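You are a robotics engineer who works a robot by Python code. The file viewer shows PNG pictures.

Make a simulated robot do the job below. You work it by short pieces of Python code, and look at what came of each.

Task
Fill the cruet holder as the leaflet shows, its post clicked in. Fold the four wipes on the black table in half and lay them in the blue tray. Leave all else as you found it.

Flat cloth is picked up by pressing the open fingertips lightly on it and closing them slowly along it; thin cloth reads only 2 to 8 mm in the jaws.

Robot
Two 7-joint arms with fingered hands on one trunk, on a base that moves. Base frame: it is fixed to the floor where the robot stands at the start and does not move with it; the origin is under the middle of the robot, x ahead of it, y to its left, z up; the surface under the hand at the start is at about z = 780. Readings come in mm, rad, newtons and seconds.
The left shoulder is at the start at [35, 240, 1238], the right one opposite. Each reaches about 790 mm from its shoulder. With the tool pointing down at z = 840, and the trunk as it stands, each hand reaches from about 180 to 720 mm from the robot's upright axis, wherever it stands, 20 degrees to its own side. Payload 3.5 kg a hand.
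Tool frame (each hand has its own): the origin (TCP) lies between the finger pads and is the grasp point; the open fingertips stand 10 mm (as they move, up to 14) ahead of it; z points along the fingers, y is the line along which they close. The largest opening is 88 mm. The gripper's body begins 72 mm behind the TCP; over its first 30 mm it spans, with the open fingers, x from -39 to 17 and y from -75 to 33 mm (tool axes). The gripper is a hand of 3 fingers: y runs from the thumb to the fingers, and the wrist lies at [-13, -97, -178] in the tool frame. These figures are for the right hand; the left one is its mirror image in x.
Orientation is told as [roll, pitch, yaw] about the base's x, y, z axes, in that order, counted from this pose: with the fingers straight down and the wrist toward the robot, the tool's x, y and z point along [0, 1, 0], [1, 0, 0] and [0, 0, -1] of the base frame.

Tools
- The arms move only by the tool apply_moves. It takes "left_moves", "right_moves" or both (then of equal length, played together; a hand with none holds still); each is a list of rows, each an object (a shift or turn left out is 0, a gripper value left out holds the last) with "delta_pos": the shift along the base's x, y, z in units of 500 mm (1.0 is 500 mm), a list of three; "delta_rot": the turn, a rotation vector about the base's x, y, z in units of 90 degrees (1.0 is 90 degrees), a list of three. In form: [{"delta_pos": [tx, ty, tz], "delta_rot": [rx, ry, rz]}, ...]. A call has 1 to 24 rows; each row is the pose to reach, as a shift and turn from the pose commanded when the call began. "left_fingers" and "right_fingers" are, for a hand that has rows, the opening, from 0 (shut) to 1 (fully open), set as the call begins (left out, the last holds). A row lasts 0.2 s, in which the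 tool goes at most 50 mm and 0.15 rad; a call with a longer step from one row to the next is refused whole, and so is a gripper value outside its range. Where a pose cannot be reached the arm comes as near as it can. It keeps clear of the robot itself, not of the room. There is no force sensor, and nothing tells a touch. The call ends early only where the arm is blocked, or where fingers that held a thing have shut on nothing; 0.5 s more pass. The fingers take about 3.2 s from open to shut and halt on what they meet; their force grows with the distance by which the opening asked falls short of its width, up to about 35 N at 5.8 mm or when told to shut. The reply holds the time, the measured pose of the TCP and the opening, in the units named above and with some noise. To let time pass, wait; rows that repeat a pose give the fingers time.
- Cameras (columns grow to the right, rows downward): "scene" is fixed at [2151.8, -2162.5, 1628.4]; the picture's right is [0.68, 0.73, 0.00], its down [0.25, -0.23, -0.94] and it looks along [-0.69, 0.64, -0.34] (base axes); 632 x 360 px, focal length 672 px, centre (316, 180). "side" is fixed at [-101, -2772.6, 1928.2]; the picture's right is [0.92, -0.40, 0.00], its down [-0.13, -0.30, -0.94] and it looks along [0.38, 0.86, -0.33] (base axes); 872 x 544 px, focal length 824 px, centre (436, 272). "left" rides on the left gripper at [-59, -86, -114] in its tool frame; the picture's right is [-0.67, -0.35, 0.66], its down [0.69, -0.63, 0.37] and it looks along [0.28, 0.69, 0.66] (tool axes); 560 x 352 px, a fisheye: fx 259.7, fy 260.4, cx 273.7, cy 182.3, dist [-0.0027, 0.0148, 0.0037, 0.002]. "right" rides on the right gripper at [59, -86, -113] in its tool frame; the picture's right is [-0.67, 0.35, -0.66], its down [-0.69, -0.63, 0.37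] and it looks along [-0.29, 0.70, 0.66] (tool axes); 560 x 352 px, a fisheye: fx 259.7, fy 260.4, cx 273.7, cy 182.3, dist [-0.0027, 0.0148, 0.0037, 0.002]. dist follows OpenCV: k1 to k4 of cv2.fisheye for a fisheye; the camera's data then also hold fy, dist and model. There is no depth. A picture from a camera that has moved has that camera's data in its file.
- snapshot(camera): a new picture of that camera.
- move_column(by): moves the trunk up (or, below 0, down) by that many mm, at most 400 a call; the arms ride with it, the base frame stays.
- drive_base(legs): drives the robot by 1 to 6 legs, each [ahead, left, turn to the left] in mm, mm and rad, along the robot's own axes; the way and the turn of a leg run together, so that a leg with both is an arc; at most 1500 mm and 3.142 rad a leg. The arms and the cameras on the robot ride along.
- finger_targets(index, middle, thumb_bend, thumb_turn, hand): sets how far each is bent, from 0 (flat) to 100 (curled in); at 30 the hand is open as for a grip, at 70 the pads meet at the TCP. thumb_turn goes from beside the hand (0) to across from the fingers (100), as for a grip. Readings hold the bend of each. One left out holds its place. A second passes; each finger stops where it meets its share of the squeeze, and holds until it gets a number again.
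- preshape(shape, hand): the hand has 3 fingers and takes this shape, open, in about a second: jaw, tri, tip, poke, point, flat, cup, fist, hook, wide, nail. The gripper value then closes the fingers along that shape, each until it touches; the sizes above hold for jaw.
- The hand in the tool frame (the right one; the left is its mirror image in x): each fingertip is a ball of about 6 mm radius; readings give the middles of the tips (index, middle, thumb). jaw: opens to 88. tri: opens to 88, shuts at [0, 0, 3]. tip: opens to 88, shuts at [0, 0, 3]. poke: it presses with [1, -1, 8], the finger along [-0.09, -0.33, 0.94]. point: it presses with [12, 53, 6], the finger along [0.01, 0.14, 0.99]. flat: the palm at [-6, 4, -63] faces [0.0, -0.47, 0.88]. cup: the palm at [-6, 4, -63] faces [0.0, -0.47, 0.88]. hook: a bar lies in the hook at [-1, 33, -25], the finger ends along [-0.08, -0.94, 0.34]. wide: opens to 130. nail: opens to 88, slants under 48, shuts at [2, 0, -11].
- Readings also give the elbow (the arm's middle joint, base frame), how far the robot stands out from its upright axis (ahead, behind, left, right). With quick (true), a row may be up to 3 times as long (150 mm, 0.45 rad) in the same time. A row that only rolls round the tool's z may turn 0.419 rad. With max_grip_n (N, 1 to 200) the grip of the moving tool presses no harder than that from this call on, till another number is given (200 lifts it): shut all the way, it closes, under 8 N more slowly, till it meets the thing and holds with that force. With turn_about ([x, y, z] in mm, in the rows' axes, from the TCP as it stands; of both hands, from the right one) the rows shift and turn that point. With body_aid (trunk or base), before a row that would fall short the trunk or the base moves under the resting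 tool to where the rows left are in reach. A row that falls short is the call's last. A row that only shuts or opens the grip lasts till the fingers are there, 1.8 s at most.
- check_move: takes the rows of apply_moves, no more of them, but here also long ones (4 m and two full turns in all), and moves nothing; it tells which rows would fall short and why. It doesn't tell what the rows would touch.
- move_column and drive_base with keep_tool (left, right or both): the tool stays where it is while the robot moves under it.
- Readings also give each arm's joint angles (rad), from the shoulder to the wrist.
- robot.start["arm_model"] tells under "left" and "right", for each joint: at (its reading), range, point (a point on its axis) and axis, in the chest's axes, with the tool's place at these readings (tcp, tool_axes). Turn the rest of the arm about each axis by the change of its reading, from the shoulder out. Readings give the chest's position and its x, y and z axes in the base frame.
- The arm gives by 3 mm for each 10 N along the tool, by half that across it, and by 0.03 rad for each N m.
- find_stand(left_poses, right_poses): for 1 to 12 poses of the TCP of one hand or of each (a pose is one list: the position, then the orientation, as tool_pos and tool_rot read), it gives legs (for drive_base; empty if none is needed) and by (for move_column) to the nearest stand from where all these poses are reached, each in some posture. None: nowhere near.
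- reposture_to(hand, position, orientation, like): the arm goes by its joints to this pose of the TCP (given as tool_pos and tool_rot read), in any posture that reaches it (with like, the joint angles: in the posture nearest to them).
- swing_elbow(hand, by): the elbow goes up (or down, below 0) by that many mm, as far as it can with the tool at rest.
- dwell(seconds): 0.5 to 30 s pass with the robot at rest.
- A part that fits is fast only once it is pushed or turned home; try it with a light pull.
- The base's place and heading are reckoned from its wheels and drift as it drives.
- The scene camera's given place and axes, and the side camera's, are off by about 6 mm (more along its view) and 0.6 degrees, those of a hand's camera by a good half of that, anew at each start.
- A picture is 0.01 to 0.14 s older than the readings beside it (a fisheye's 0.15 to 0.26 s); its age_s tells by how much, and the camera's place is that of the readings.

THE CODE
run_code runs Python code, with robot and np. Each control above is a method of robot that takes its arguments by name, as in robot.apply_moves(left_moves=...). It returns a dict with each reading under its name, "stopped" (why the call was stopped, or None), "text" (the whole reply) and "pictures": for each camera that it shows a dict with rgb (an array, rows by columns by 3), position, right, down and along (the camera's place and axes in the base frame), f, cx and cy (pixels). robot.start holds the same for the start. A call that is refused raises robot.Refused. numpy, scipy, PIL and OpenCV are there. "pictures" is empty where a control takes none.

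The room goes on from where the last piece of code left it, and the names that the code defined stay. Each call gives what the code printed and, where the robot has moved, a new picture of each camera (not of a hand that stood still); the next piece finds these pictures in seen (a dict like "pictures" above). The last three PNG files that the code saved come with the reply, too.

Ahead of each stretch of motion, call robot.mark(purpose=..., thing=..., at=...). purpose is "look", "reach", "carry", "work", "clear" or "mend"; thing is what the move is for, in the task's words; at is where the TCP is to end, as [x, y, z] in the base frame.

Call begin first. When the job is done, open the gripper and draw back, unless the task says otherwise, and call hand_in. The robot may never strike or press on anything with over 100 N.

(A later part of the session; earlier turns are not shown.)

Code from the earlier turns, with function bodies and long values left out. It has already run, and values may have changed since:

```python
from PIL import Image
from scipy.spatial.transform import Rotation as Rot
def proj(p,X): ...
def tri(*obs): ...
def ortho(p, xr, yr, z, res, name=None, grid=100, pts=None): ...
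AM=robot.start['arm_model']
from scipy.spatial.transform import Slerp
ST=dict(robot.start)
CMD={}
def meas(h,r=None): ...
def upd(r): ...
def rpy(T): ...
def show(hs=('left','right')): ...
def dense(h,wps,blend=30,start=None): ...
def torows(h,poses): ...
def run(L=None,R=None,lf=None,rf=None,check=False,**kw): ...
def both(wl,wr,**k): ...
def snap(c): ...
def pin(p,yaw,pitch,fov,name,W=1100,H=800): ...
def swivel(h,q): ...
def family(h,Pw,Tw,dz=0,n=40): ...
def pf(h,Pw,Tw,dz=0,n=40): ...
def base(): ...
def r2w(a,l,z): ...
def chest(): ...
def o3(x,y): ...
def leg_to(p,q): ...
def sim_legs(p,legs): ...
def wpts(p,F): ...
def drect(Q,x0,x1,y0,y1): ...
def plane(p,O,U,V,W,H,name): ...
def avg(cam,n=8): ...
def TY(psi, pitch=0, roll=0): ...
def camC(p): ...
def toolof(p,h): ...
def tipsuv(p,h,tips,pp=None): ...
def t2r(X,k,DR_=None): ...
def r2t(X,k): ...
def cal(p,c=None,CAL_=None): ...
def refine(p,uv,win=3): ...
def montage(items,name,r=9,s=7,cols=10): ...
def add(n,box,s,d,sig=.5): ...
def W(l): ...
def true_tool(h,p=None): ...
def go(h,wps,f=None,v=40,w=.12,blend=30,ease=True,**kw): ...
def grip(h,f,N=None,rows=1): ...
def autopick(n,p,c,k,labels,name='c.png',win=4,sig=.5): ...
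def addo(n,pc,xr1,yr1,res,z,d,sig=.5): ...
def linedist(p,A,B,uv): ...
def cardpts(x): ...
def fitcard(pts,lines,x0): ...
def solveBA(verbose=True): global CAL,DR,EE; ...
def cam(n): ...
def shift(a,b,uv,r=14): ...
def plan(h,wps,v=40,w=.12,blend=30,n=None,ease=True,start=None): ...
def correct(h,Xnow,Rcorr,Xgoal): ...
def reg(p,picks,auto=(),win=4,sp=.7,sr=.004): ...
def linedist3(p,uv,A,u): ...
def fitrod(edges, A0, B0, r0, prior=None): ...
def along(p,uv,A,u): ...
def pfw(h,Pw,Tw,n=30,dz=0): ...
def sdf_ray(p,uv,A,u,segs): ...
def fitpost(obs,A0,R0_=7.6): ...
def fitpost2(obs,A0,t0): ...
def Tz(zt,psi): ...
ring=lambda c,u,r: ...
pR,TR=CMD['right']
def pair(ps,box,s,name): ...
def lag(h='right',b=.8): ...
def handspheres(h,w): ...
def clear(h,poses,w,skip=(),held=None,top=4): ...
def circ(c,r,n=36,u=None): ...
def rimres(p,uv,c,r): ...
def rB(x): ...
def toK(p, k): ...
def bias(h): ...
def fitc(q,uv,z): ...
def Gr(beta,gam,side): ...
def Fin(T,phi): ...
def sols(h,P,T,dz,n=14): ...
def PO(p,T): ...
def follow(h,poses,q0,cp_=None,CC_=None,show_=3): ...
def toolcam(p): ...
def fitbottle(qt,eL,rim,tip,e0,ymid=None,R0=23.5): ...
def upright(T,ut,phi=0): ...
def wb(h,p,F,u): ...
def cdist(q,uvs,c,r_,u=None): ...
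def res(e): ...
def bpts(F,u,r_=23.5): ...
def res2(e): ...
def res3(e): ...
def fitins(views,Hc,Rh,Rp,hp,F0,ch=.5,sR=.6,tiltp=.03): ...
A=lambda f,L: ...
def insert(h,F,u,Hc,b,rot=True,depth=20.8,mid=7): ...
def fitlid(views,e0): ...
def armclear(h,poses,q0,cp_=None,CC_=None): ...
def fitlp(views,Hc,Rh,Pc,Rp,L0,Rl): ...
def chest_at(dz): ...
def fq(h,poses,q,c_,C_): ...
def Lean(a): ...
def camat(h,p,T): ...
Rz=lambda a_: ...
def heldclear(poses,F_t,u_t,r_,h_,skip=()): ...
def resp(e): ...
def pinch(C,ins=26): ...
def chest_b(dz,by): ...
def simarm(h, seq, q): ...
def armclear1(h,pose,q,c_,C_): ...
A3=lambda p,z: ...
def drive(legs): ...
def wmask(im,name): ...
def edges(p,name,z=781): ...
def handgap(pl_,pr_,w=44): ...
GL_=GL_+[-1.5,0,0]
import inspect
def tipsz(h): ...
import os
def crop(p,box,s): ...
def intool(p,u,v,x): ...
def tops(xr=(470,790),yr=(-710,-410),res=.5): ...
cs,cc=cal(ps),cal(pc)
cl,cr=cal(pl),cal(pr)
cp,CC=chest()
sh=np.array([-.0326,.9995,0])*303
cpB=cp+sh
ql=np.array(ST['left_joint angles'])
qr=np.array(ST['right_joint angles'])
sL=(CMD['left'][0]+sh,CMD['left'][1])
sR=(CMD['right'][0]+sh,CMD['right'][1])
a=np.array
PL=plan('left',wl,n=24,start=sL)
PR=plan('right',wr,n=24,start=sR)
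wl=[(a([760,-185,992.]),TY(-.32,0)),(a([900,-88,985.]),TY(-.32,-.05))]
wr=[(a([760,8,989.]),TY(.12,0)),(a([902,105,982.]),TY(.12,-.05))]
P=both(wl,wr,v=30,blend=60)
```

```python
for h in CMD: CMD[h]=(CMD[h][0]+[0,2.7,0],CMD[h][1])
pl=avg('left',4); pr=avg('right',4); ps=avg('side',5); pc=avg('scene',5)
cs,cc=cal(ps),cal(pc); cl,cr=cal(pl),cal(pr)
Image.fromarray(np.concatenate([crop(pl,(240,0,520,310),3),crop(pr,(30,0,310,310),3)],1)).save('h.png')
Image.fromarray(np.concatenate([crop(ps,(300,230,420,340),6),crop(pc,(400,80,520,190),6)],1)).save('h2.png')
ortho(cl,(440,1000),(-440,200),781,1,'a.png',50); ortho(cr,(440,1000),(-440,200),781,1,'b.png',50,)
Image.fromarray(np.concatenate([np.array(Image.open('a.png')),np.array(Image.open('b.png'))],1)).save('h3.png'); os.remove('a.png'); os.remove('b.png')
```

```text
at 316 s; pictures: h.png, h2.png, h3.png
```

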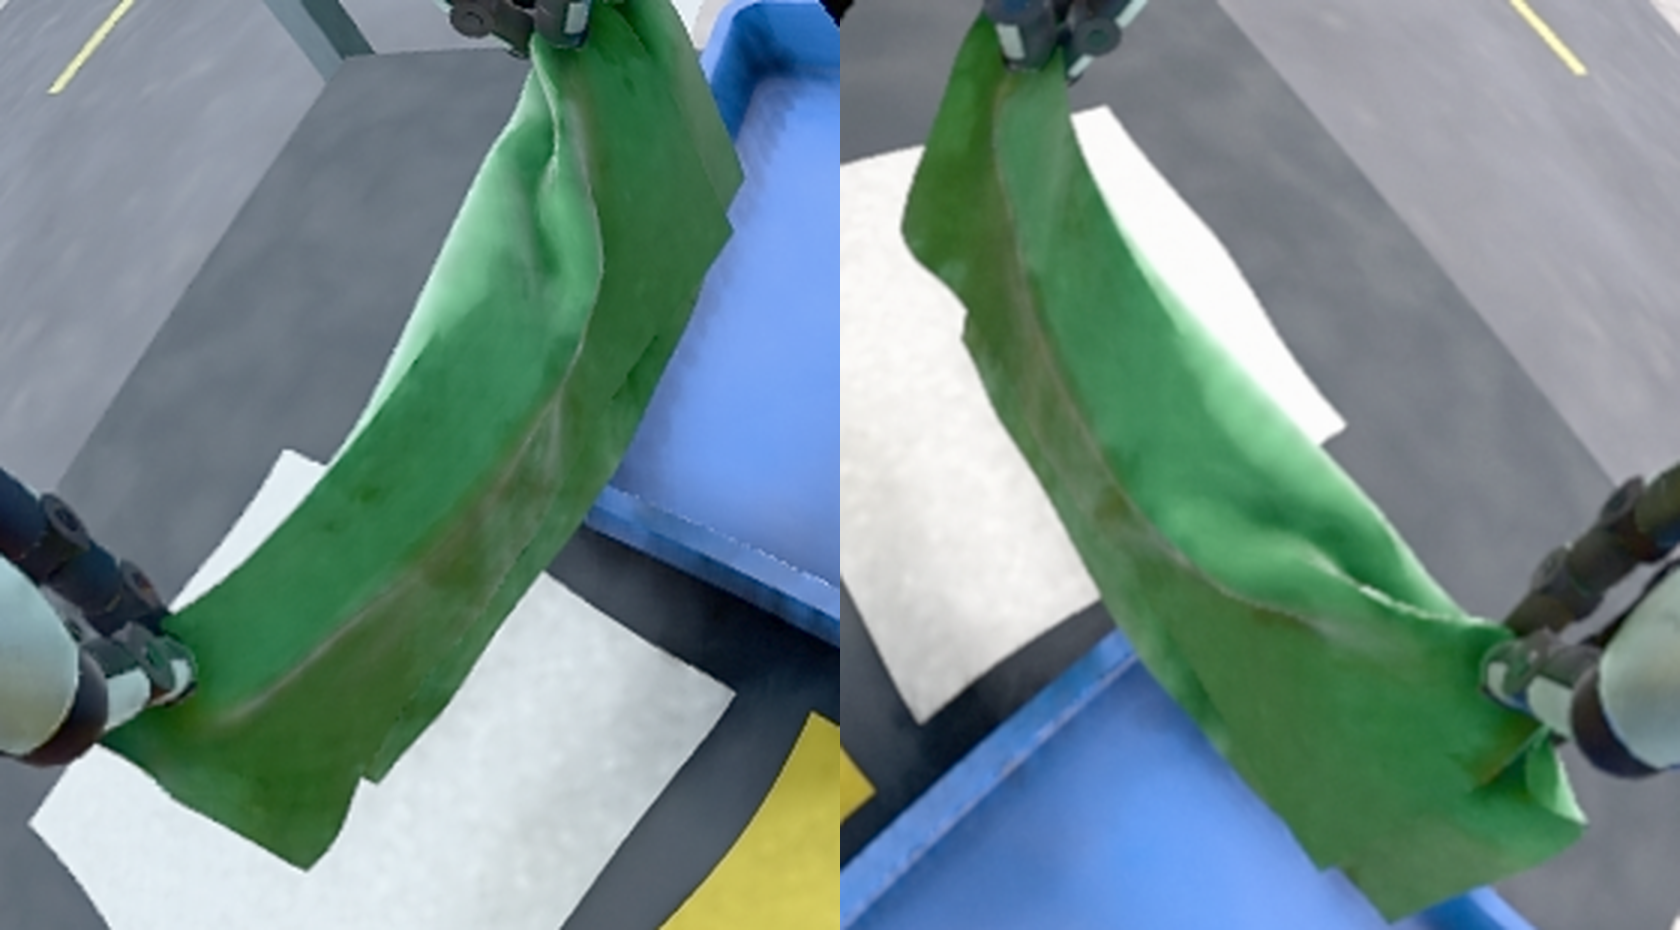

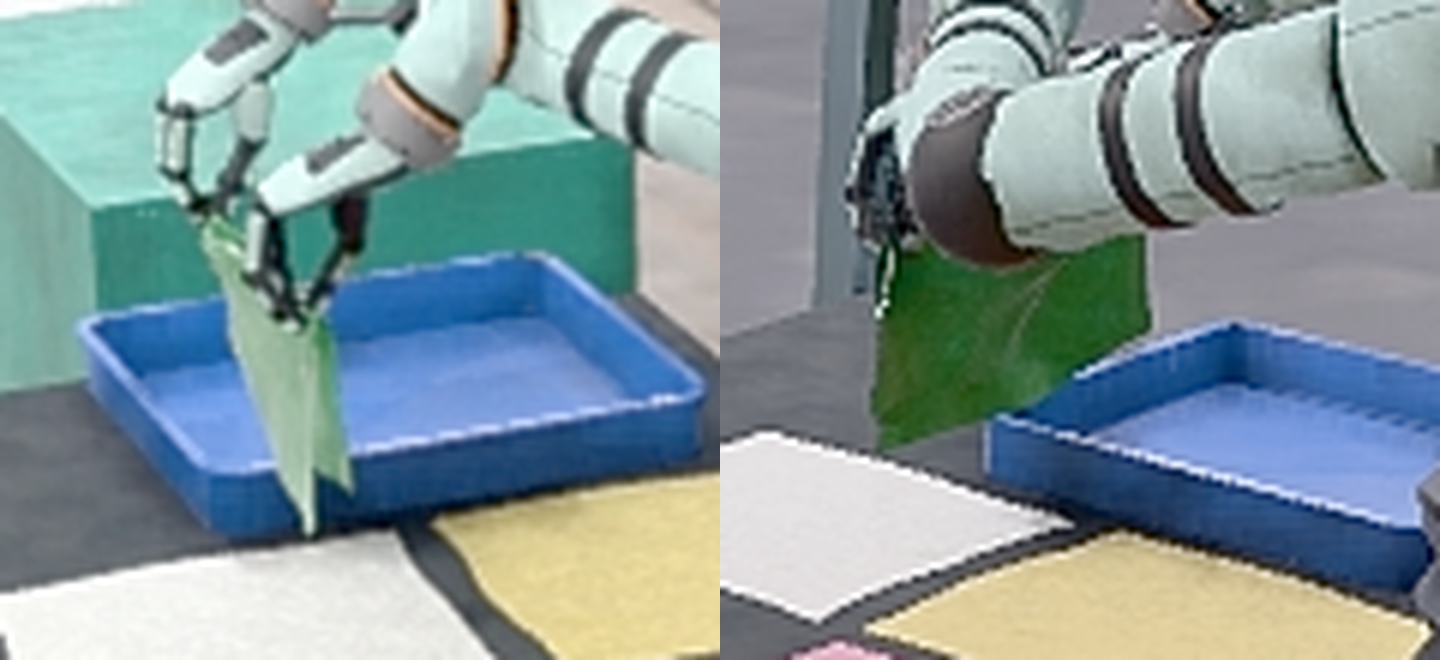

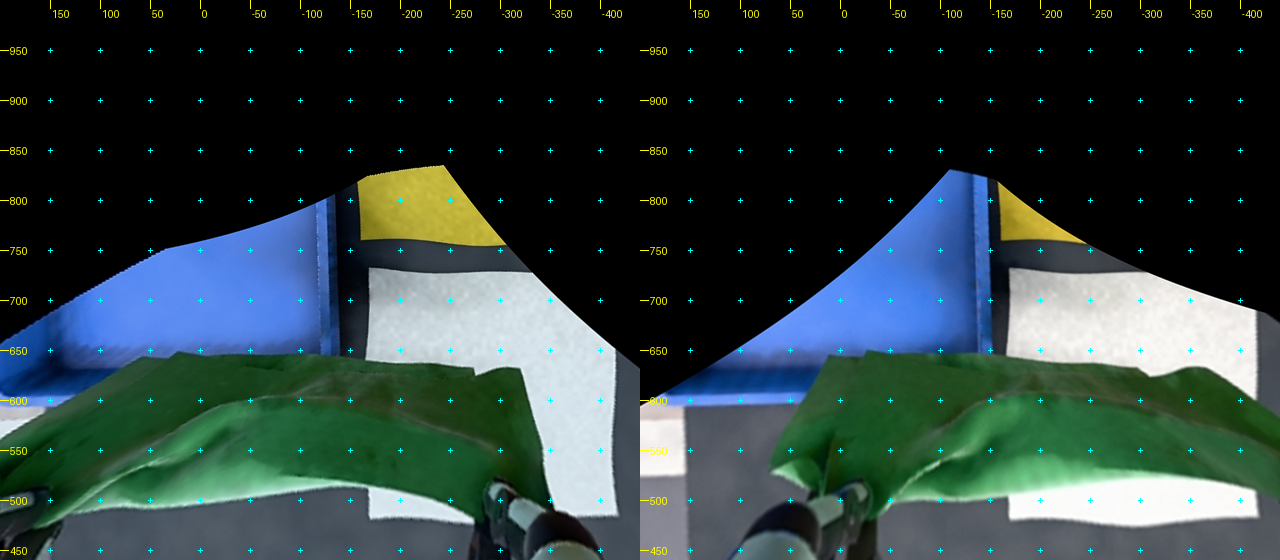

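```python
for n,a_,b_ in(('nearL',(342.2,289.5),(50.5,76.5)),('farL',(364.5,260.5),(70.5,112.5)),('nearR',(483.8,76.5),(189.5,290)),('farR',(487.5,59.5),(213.5,307))):
    X,e=tri((cl,*a_),(cr,*b_)); print(n,X.round(1),np.round(e,1),proj(cs,X[None]+[1,8.5,0]).round(1),proj(cc,X[None]+[1,8.5,0]).round(1))
print(tri((cs,351.3,318.7),(cc,425.8,154.5)),tri((cs,358.2,312),(cc,424.8,148.2)))
wl=[(a([760,-190,990.]),TY(-.32,0)),(a([900,-94,985.]),TY(-.32,-.05))]
wr=[(a([760,1,986.]),TY(.12,0)),(a([902,97,981.]),TY(.12,-.05))]
P=both(wl,wr,v=30,blend=60)
r=run(**P); show(['left','right']); print(ST['left_fingertips'],ST['right_fingertips'])
pl=avg('left',3); pr=avg('right',3); ps=avg('side',4); cl,cr=cal(pl),cal(pr)
Image.fromarray(np.concatenate([crop(pl,(240,0,560,352),3),crop(pr,(0,0,320,352),3)],1)).save('h.png')
```

```text
nearL [ 668.9 -294.5  863.6] [0.8 0.8] [348.9 313.6] [417.3 146.8]
farL [ 653.6 -266.3  829.8] [0.1 0.1] [342.5 320.6] [418.5 153. ]
nearR [682.6 -51.3 866.6] [0.2 0.2] [331.7 289.1] [459.9 133.7]
farR [676.5 -21.6 860.9] [0.7 0.7] [327.8 288.2] [463.  133.3]
(array([ 686.97, -255.45,  830.59]), [0.31950242628848535, 0.3195024262885063]) (array([ 703.14, -284.76,  864.64]), [1.1700736518168715, 1.1700736518166568])
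left pos [900.2, -95.3, 982.7] rot [-0.005, 0.047, 2.854] w 0.0 elb [948.0, -414.0, 1103.0] q [1.309, -0.019, -1.136, 1.679, 1.321, -2.171, 2.129] | cmd [900. -94. 985.]
right pos [901.1, 94.5, 983.1] rot [-0.003, 0.051, -2.988] w 0.0 elb [1179.0, 242.0, 1343.0] q [0.152, 2.089, -0.524, 2.384, 1.098, -0.559, 1.25] | cmd [902.  97. 981.]
t 318.7 base [1260.9, -264.2, -3.112] chest [1264.0, -261.2, 1207.1] stopped None
[[-6.9, 9.2, 4.4], [7.8, -6.2, -5.3], [-1.9, 1.9, 0.1]] [[6.1, 11.2, 1.8], [-9.1, -1.9, 3.0], [4.4, 0.1, 0.1]]
at 319 s; pictures: scene, right, left, side, h.png
```

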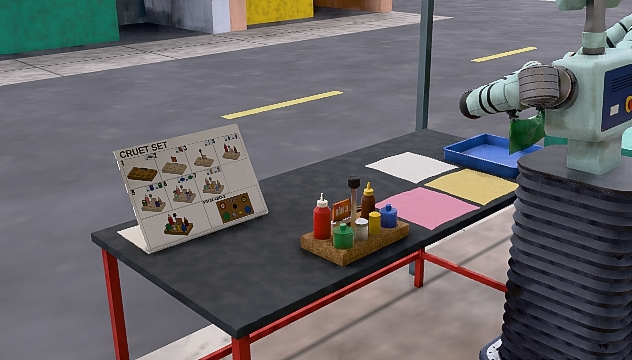

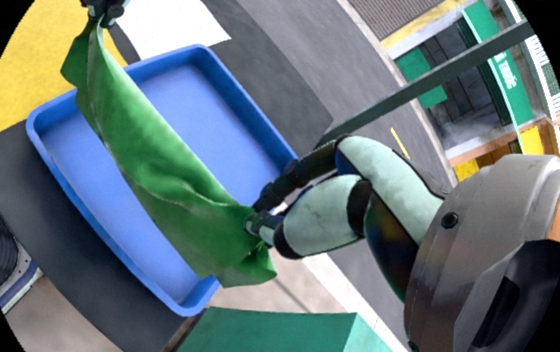

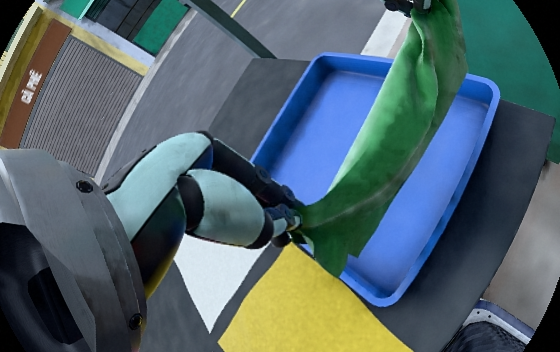

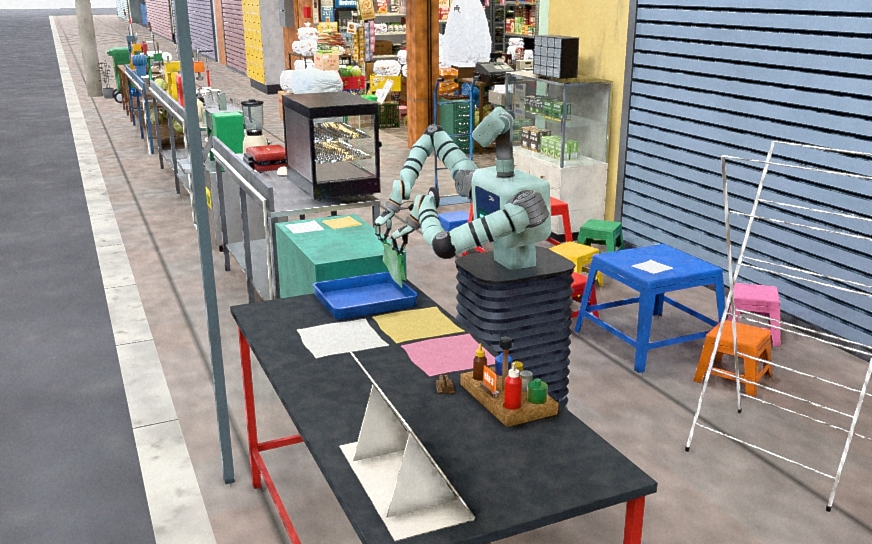

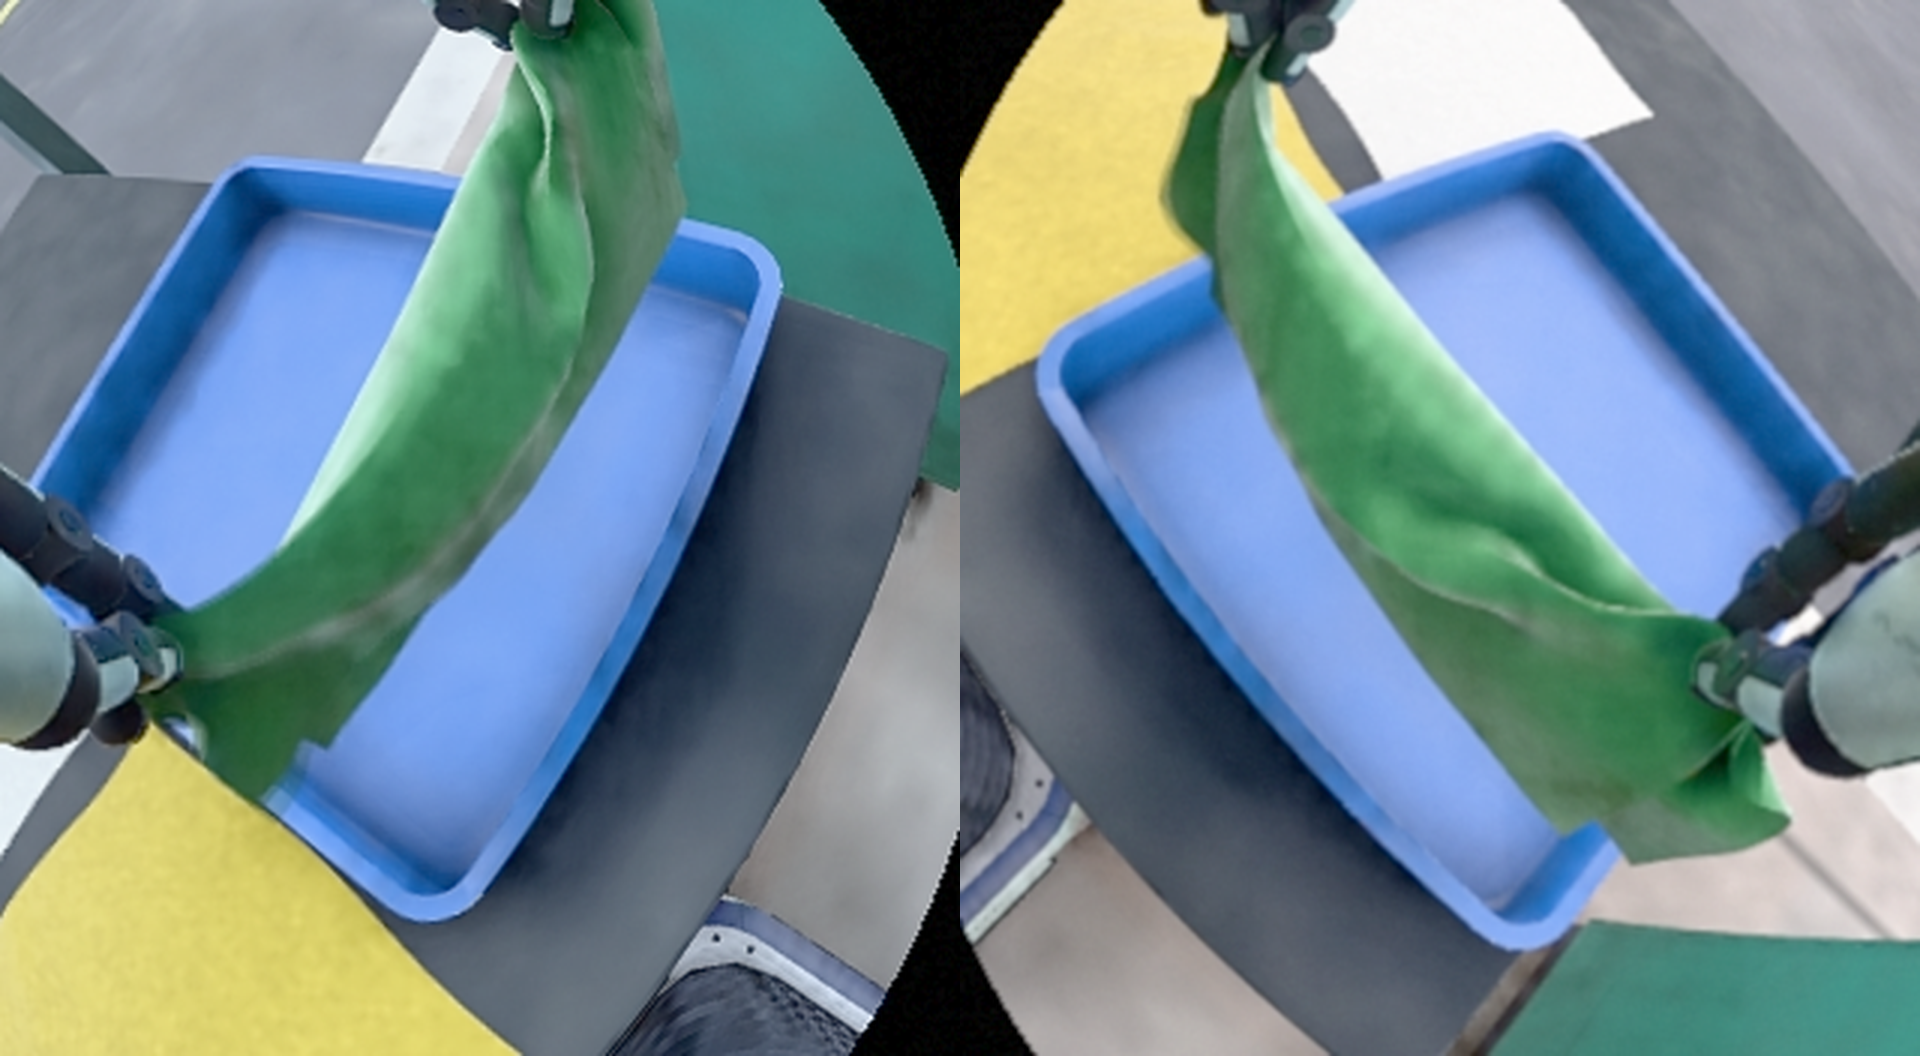

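```python
ortho(cl,(600,990),(-170,190),823,.6,'a.png',50); ortho(cr,(600,990),(-170,190),823,.6,'b.png',50,)
Image.fromarray(np.concatenate([np.array(Image.open('a.png')),np.array(Image.open('b.png'))],1)).save('h.png')
ortho(cl,(600,990),(-170,190),782,.6,'a.png',50); ortho(cr,(600,990),(-170,190),782,.6,'b.png',50,)
Image.fromarray(np.concatenate([np.array(Image.open('a.png')),np.array(Image.open('b.png'))],1)).save('h2.png'); os.remove('a.png'); os.remove('b.png')
```

```text
at 319 s; pictures: h.png, h2.png
```

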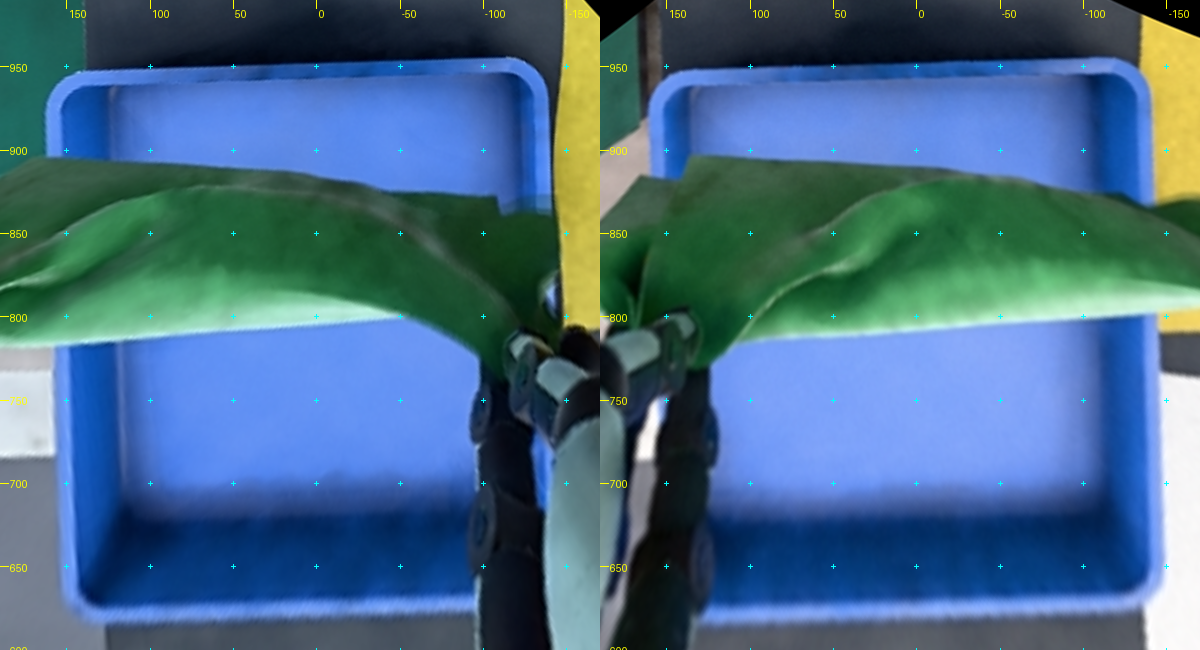

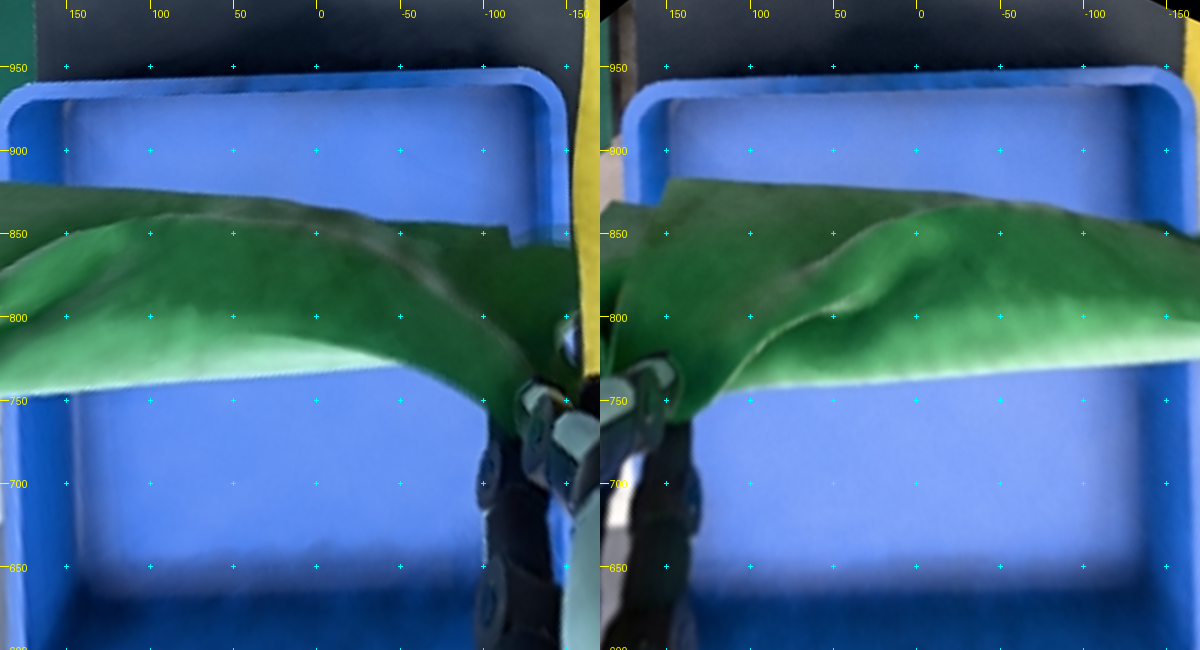

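```python
robot.mark(purpose='carry',thing='green wipe',at=[820,-92,800])
bl,br=-2.2,2.1
K=[(922,895,935,-.05),(922,895,917,-.06),(910,895,905,-.07),(909,893,882,-.09),(878,864,858,-.14),(848,838,828,-.2),(820,815,800,-.25)]
wl=[(a([xl,-91,z-bl]),TY(-.30,p)) for xl,xr,z,p in K]; wr=[(a([xr,101,z-br]),TY(.14,p)) for xl,xr,z,p in K]
def keyrows(h,wps,ns):
    out=[];p0,R0=CMD[h]
    for (p1,R1),n in zip(wps,ns):
        S=Slerp([0,1],Rot.from_matrix([R0,R1]))
        for t in np.arange(1,n+1)/n: out.append((p0+t*(p1-p0),S(t).as_matrix()))
        p0,R0=p1,R1
    return out
ns=[3,1,1,2,3,3,3]
P=dict(L=keyrows('left',wl,ns),R=keyrows('right',wr,ns))
r=run(check=True,**P)
if 'every row is in reach' in r['text']:
    r=run(**P); show(['left','right']); print(ST['left_fingertips'],ST['right_fingertips'])
    pl,pr=tops((700,990),(-170,190),.55)
```

```text
every row is in reach
left fingertips at the last pose, as now bent (base frame): [[815.0, -84.0, 793.0], [822.0, -101.0, 804.0], [819.0, -90.0, 799.0]]
right fingertips at the last pose, as now bent (base frame): [[806.0, 91.0, 796.0], [816.0, 108.0, 798.0], [815.0, 94.0, 800.0]]
left pos [820.7, -93.2, 800.2] rot [-0.004, 0.248, 2.873] w 0.0 elb [968.0, -373.0, 1096.0] q [1.339, -0.164, -1.503, 0.853, 1.258, -1.253, 1.531] | cmd [820.  -91.  802.2]
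right pos [814.7, 97.5, 800.4] rot [-0.005, 0.248, -2.971] w 0.0 elb [1101.0, 239.0, 1107.0] q [0.475, 1.23, -0.81, 1.724, 1.25, -1.014, 0.787] | cmd [815.  101.  797.9]
t 323.1 base [1261.0, -264.2, -3.112] chest [1263.6, -261.3, 1206.5] stopped None
[[-6.9, 9.2, 4.4], [8.6, -8.7, -5.3], [-2.6, 1.3, 0.3]] [[6.1, 11.2, 1.8], [-9.1, -1.9, 3.0], [5.3, -0.2, 0.2]]
at 323 s; pictures: scene, right, left, side, h.png
```

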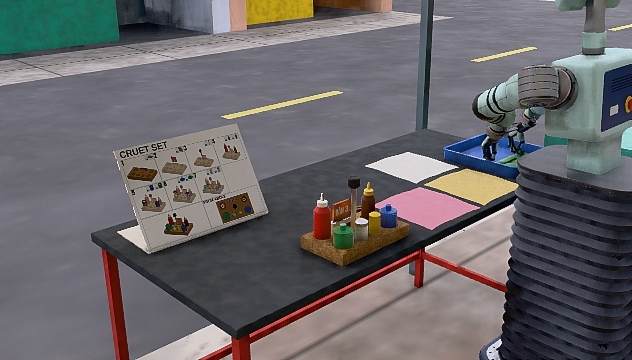

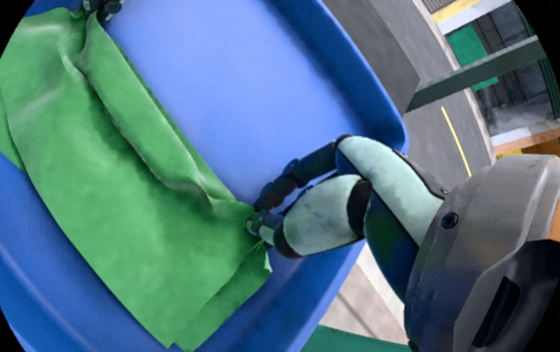

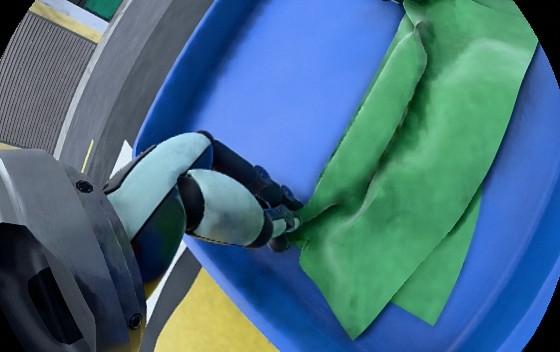

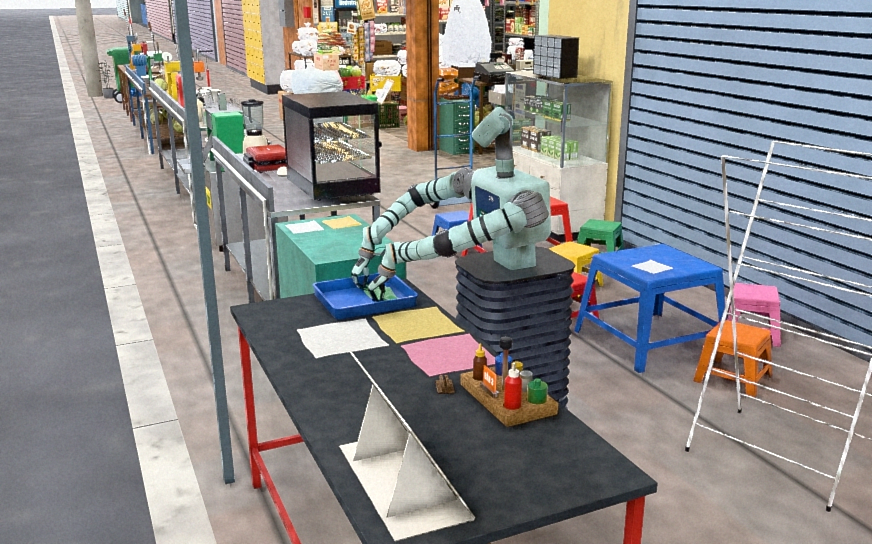

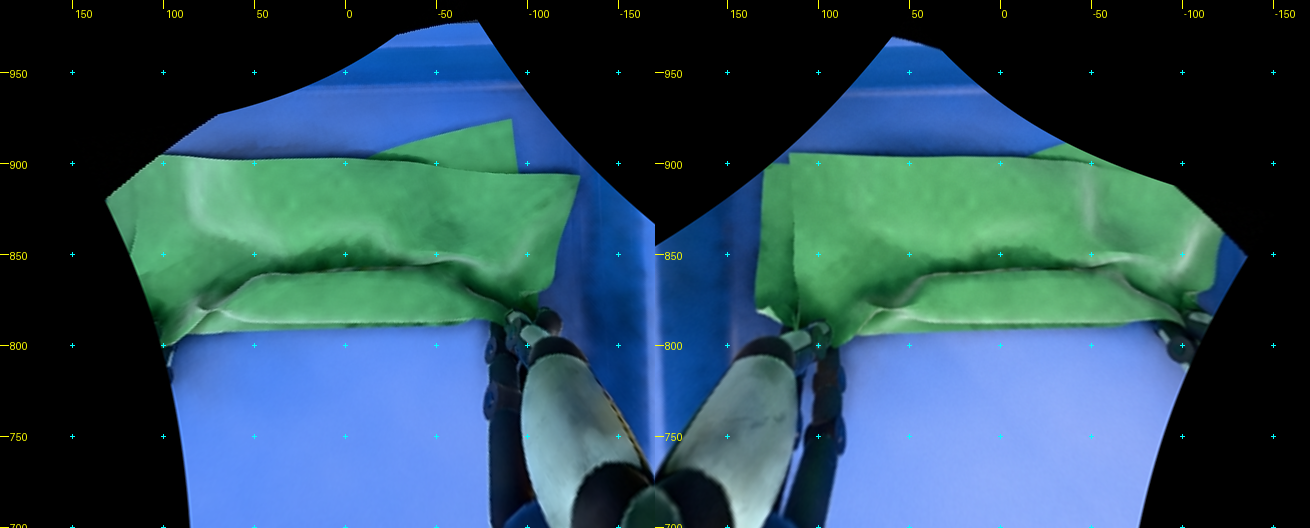

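```python
robot.mark(purpose='work',thing='green wipe',at=[810,-92,802])
wl=[(a([810,-91,802-bl]),TY(-.30,-.3))]; wr=[(a([805,114,802-br]),TY(.14,-.3))]
P=dict(L=keyrows('left',wl,[4]),R=keyrows('right',wr,[4]))
r=run(**P); show(['left','right']); print(ST['left_fingertips'],ST['right_fingertips'])
pl,pr=tops((700,990),(-170,190),.55)
```

```text
left pos [810.5, -92.6, 801.6] rot [-0.004, 0.297, 2.878] w 0.0 elb [976.0, -358.0, 1098.0] q [1.347, -0.218, -1.454, 0.703, 1.33, -1.246, 1.398] | cmd [810.  -91.  804.2]
right pos [804.7, 111.1, 802.0] rot [-0.005, 0.298, -2.97] w 0.0 elb [1090.0, 235.0, 1109.0] q [0.529, 1.218, -0.826, 1.637, 1.361, -1.058, 0.703] | cmd [805.  114.  799.9]
t 324.7 base [1261.0, -264.2, -3.112] chest [1263.0, -261.2, 1206.5] stopped None
[[-4.5, -5.2, 1.3], [8.2, -4.8, -3.7], [0.9, 10.7, -3.5]] [[5.2, 10.8, 2.3], [-8.7, -3.6, 2.8], [4.0, 0.4, 0.1]]
at 325 s; pictures: scene, right, left, side, h.png
```

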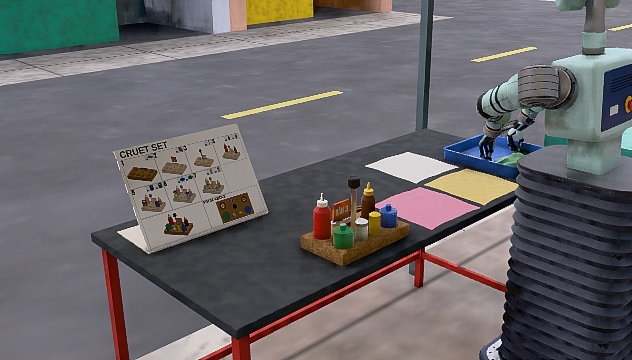

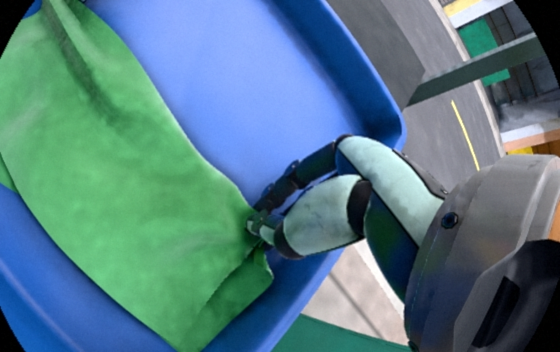

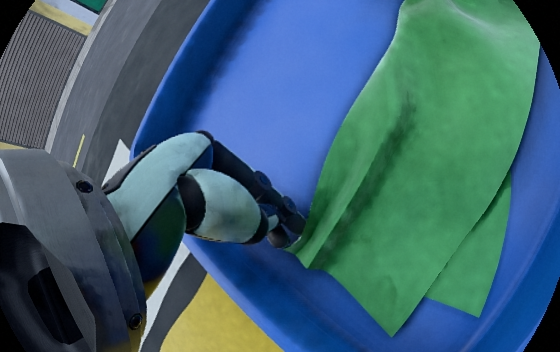

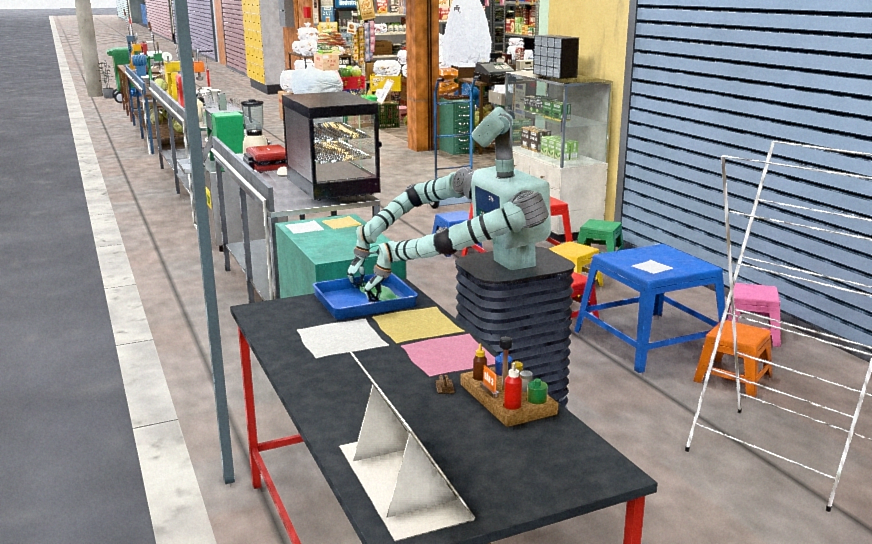

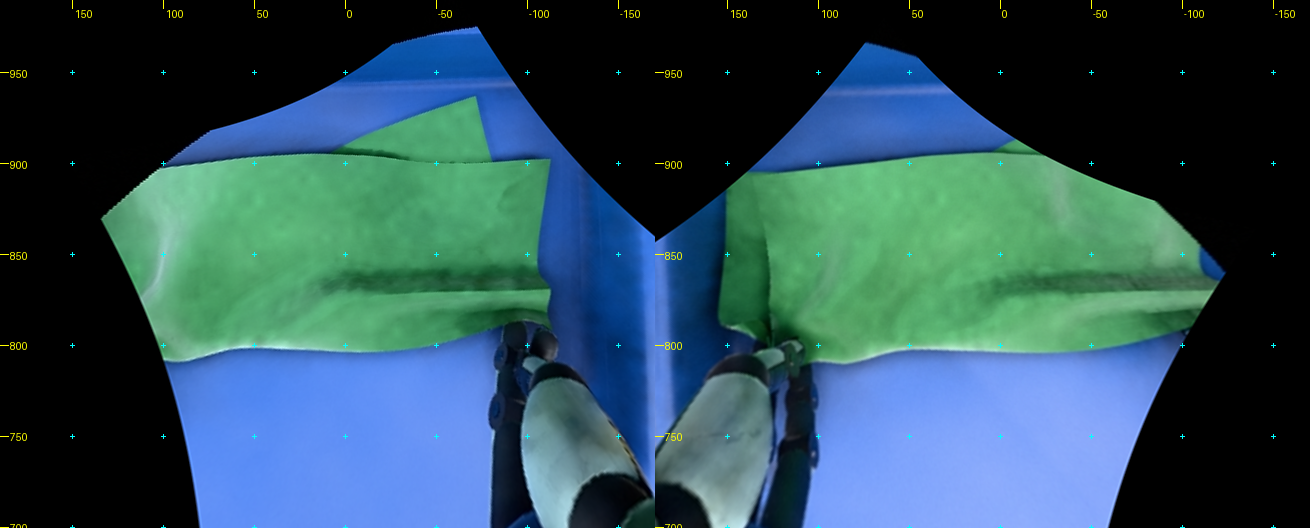

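```python
robot.mark(purpose='clear',thing='green wipe',at=[877,-44,835])
TD=TY(-.5,.15)
wl=[(a([806,-91,812-bl]),TY(-.30,-.3)),(a([806,-88,845-bl]),TY(-.34,-.15)),(a([840,-65,855-bl]),TY(-.42,0)),(a([875,-46,850-bl]),TD)]
wr=[(a([796,114,802-br]),TY(.14,-.3)),(a([782,112,812-br]),TY(.14,-.28)),(a([790,112,850-br]),TY(.14,-.15)),(a([850,125,885-br]),TY(.14,-.05))]
P=dict(L=keyrows('left',wl,[4,3,3,4]),R=keyrows('right',wr,[4,3,3,4])); handgap(P['L'],P['R'],88)
r=run(lf=.97,rf=.45,**P); show(['left','right']); print(ST['left_fingertips'],ST['right_fingertips'])
pl,pr=tops((700,990),(-170,190),.55)
```

```text
hand gap 54
left pos [875.9, -48.1, 850.0] rot [-0.009, -0.152, 2.676] w 79.8 elb [956.0, -389.0, 1105.0] q [1.379, -0.094, -1.628, 1.361, 0.794, -1.375, 2.0] | cmd [875.  -46.  852.2]
right pos [849.1, 122.7, 885.2] rot [-0.009, 0.047, -2.971] w 39.3 elb [1161.0, 273.0, 1197.0] q [0.215, 1.59, -0.613, 2.054, 1.094, -0.735, 0.932] | cmd [850.  125.  882.9]
t 328.4 base [1260.9, -264.2, -3.112] chest [1263.8, -261.2, 1206.4] stopped None
[[-6.0, 47.6, 2.0], [9.1, 48.6, 3.7], [0.4, -48.4, 1.9]] [[5.7, 26.0, 3.1], [-9.6, 25.8, 3.1], [0.0, -26.5, 3.7]]
at 328 s; pictures: scene, right, left, side, h.png
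```

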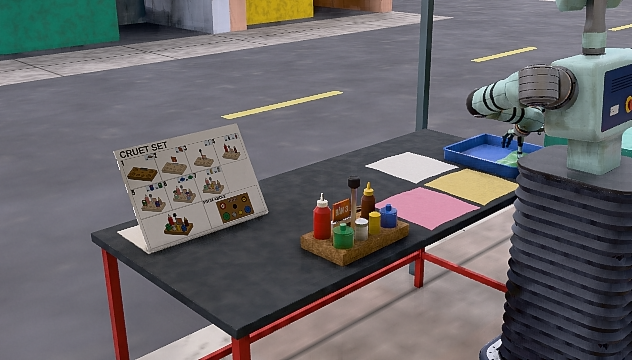

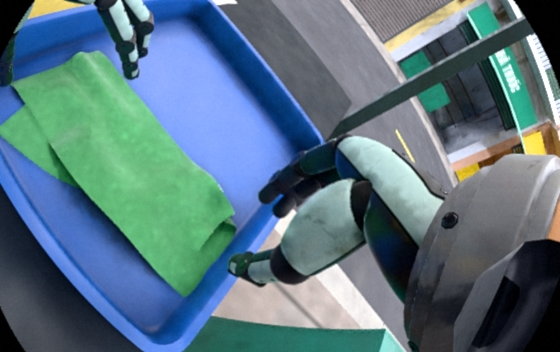

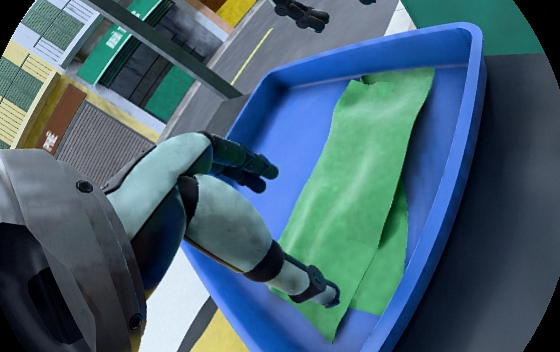

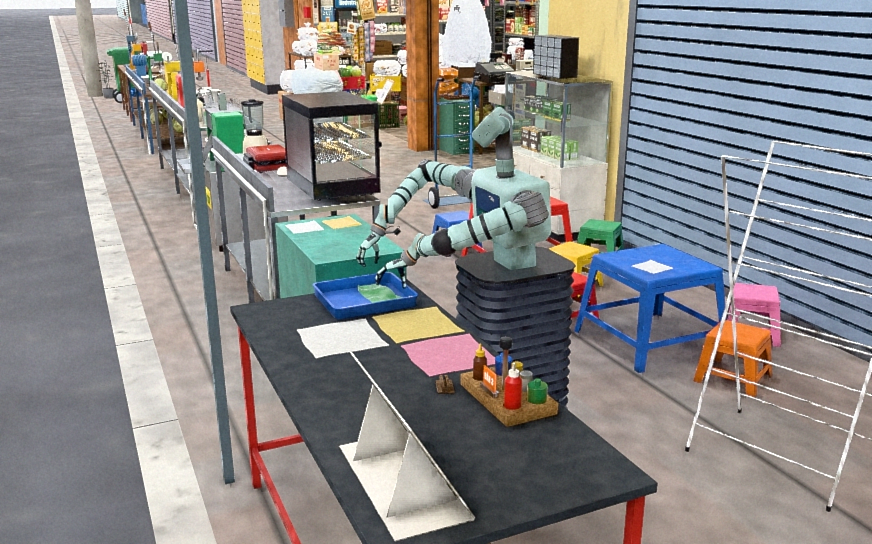

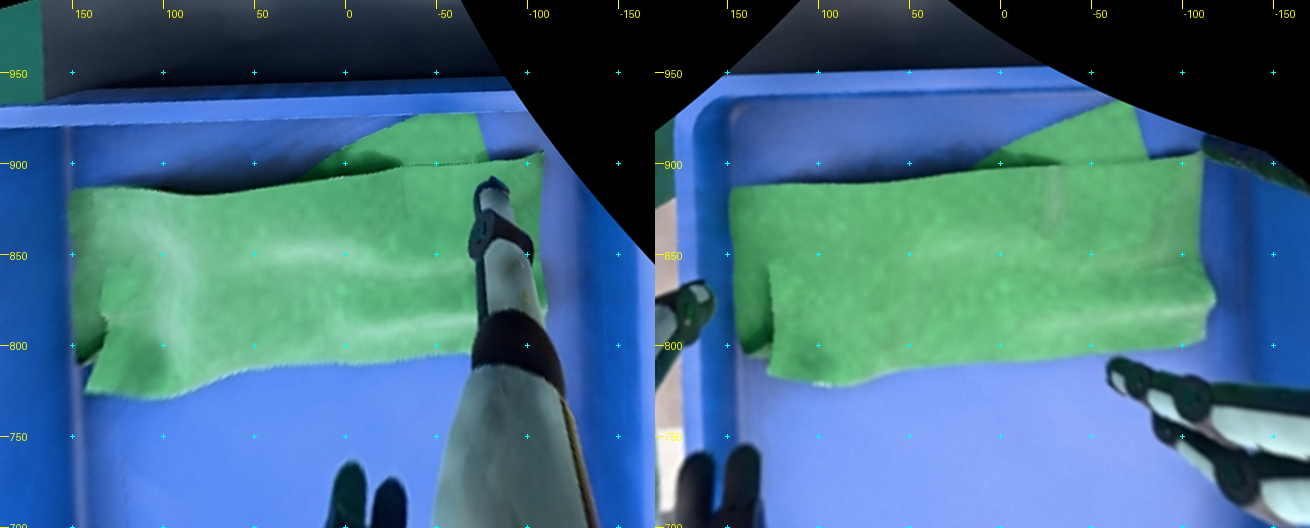

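```python
Image.fromarray(np.concatenate([crop(pl,(250,50,470,350),3),crop(pr,(0,30,260,330),3)],1)).save('h.png')
cl,cr=cal(pl),cal(pr)
for n,a_,b_ in(('topL',(332,342),(12,84)),('topR',(435,68),(185,297))):
    X,e=tri((cl,*a_),(cr,*b_)); print(n,X.round(1),np.round(e,1))
```

```text
topL [ 906.1 -108.3  781.1] [0.8 0.8]
topR [887.  148.3 782.6] [0.3 0.3]
at 328 s; pictures: h.png
```

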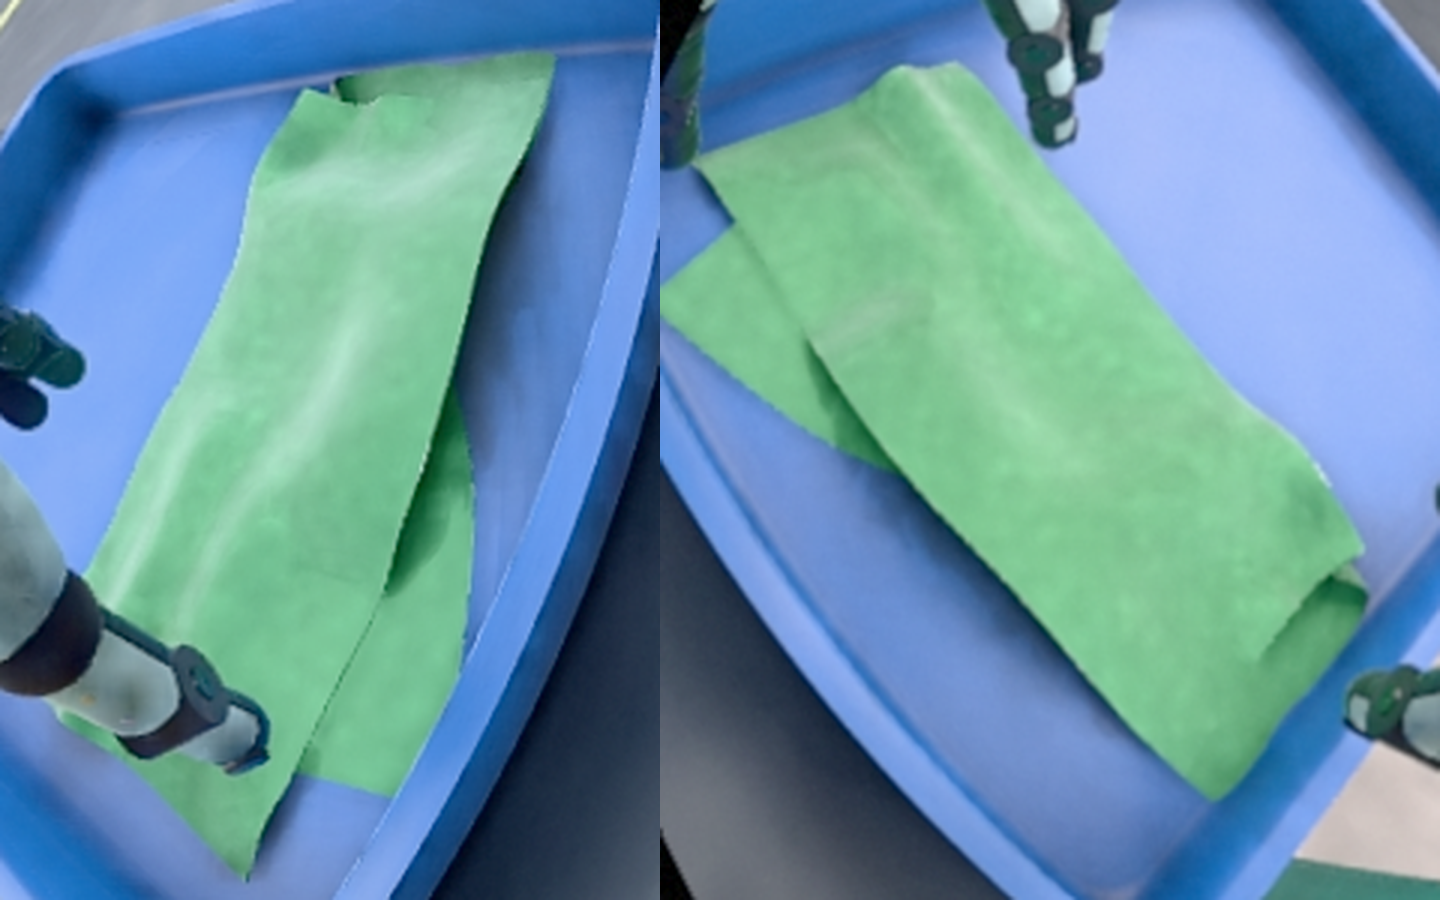

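```python
robot.mark(purpose='work',thing='green wipe',at=[877,-39,800])
TD=TY(-.5,.21); th=np.array([0.4,-48.4,1.9])
def thumb_at(X,T=None,off=a([-.8,2.1,2.2])):
    T=TD if T is None else T; return (a(X,float)-T@th+off,T)
r=run(L=keyrows('left',[thumb_at([920,-63,800]),thumb_at([920,-63,788])],[3,2]))
show(['left']); print(lag('left',-2.2),tipsz('left').round(1))
```

```text
left pos [878.6, -40.5, 802.1] rot [-0.003, -0.211, 2.674] w 79.6 elb [988.0, -385.0, 1054.0] q [1.176, -0.168, -1.623, 1.203, 0.532, -1.304, 1.939] | cmd [877.49 -39.37 802.15]
t 329.8 base [1260.9, -264.1, -3.112] chest [1264.7, -261.6, 1206.7] stopped None
2.2 [[839.4 -14.  810.1]
 [831.4 -26.8 808.6]
 [920.3 -62.  790.1]]
at 330 s; pictures: scene, left, side
```

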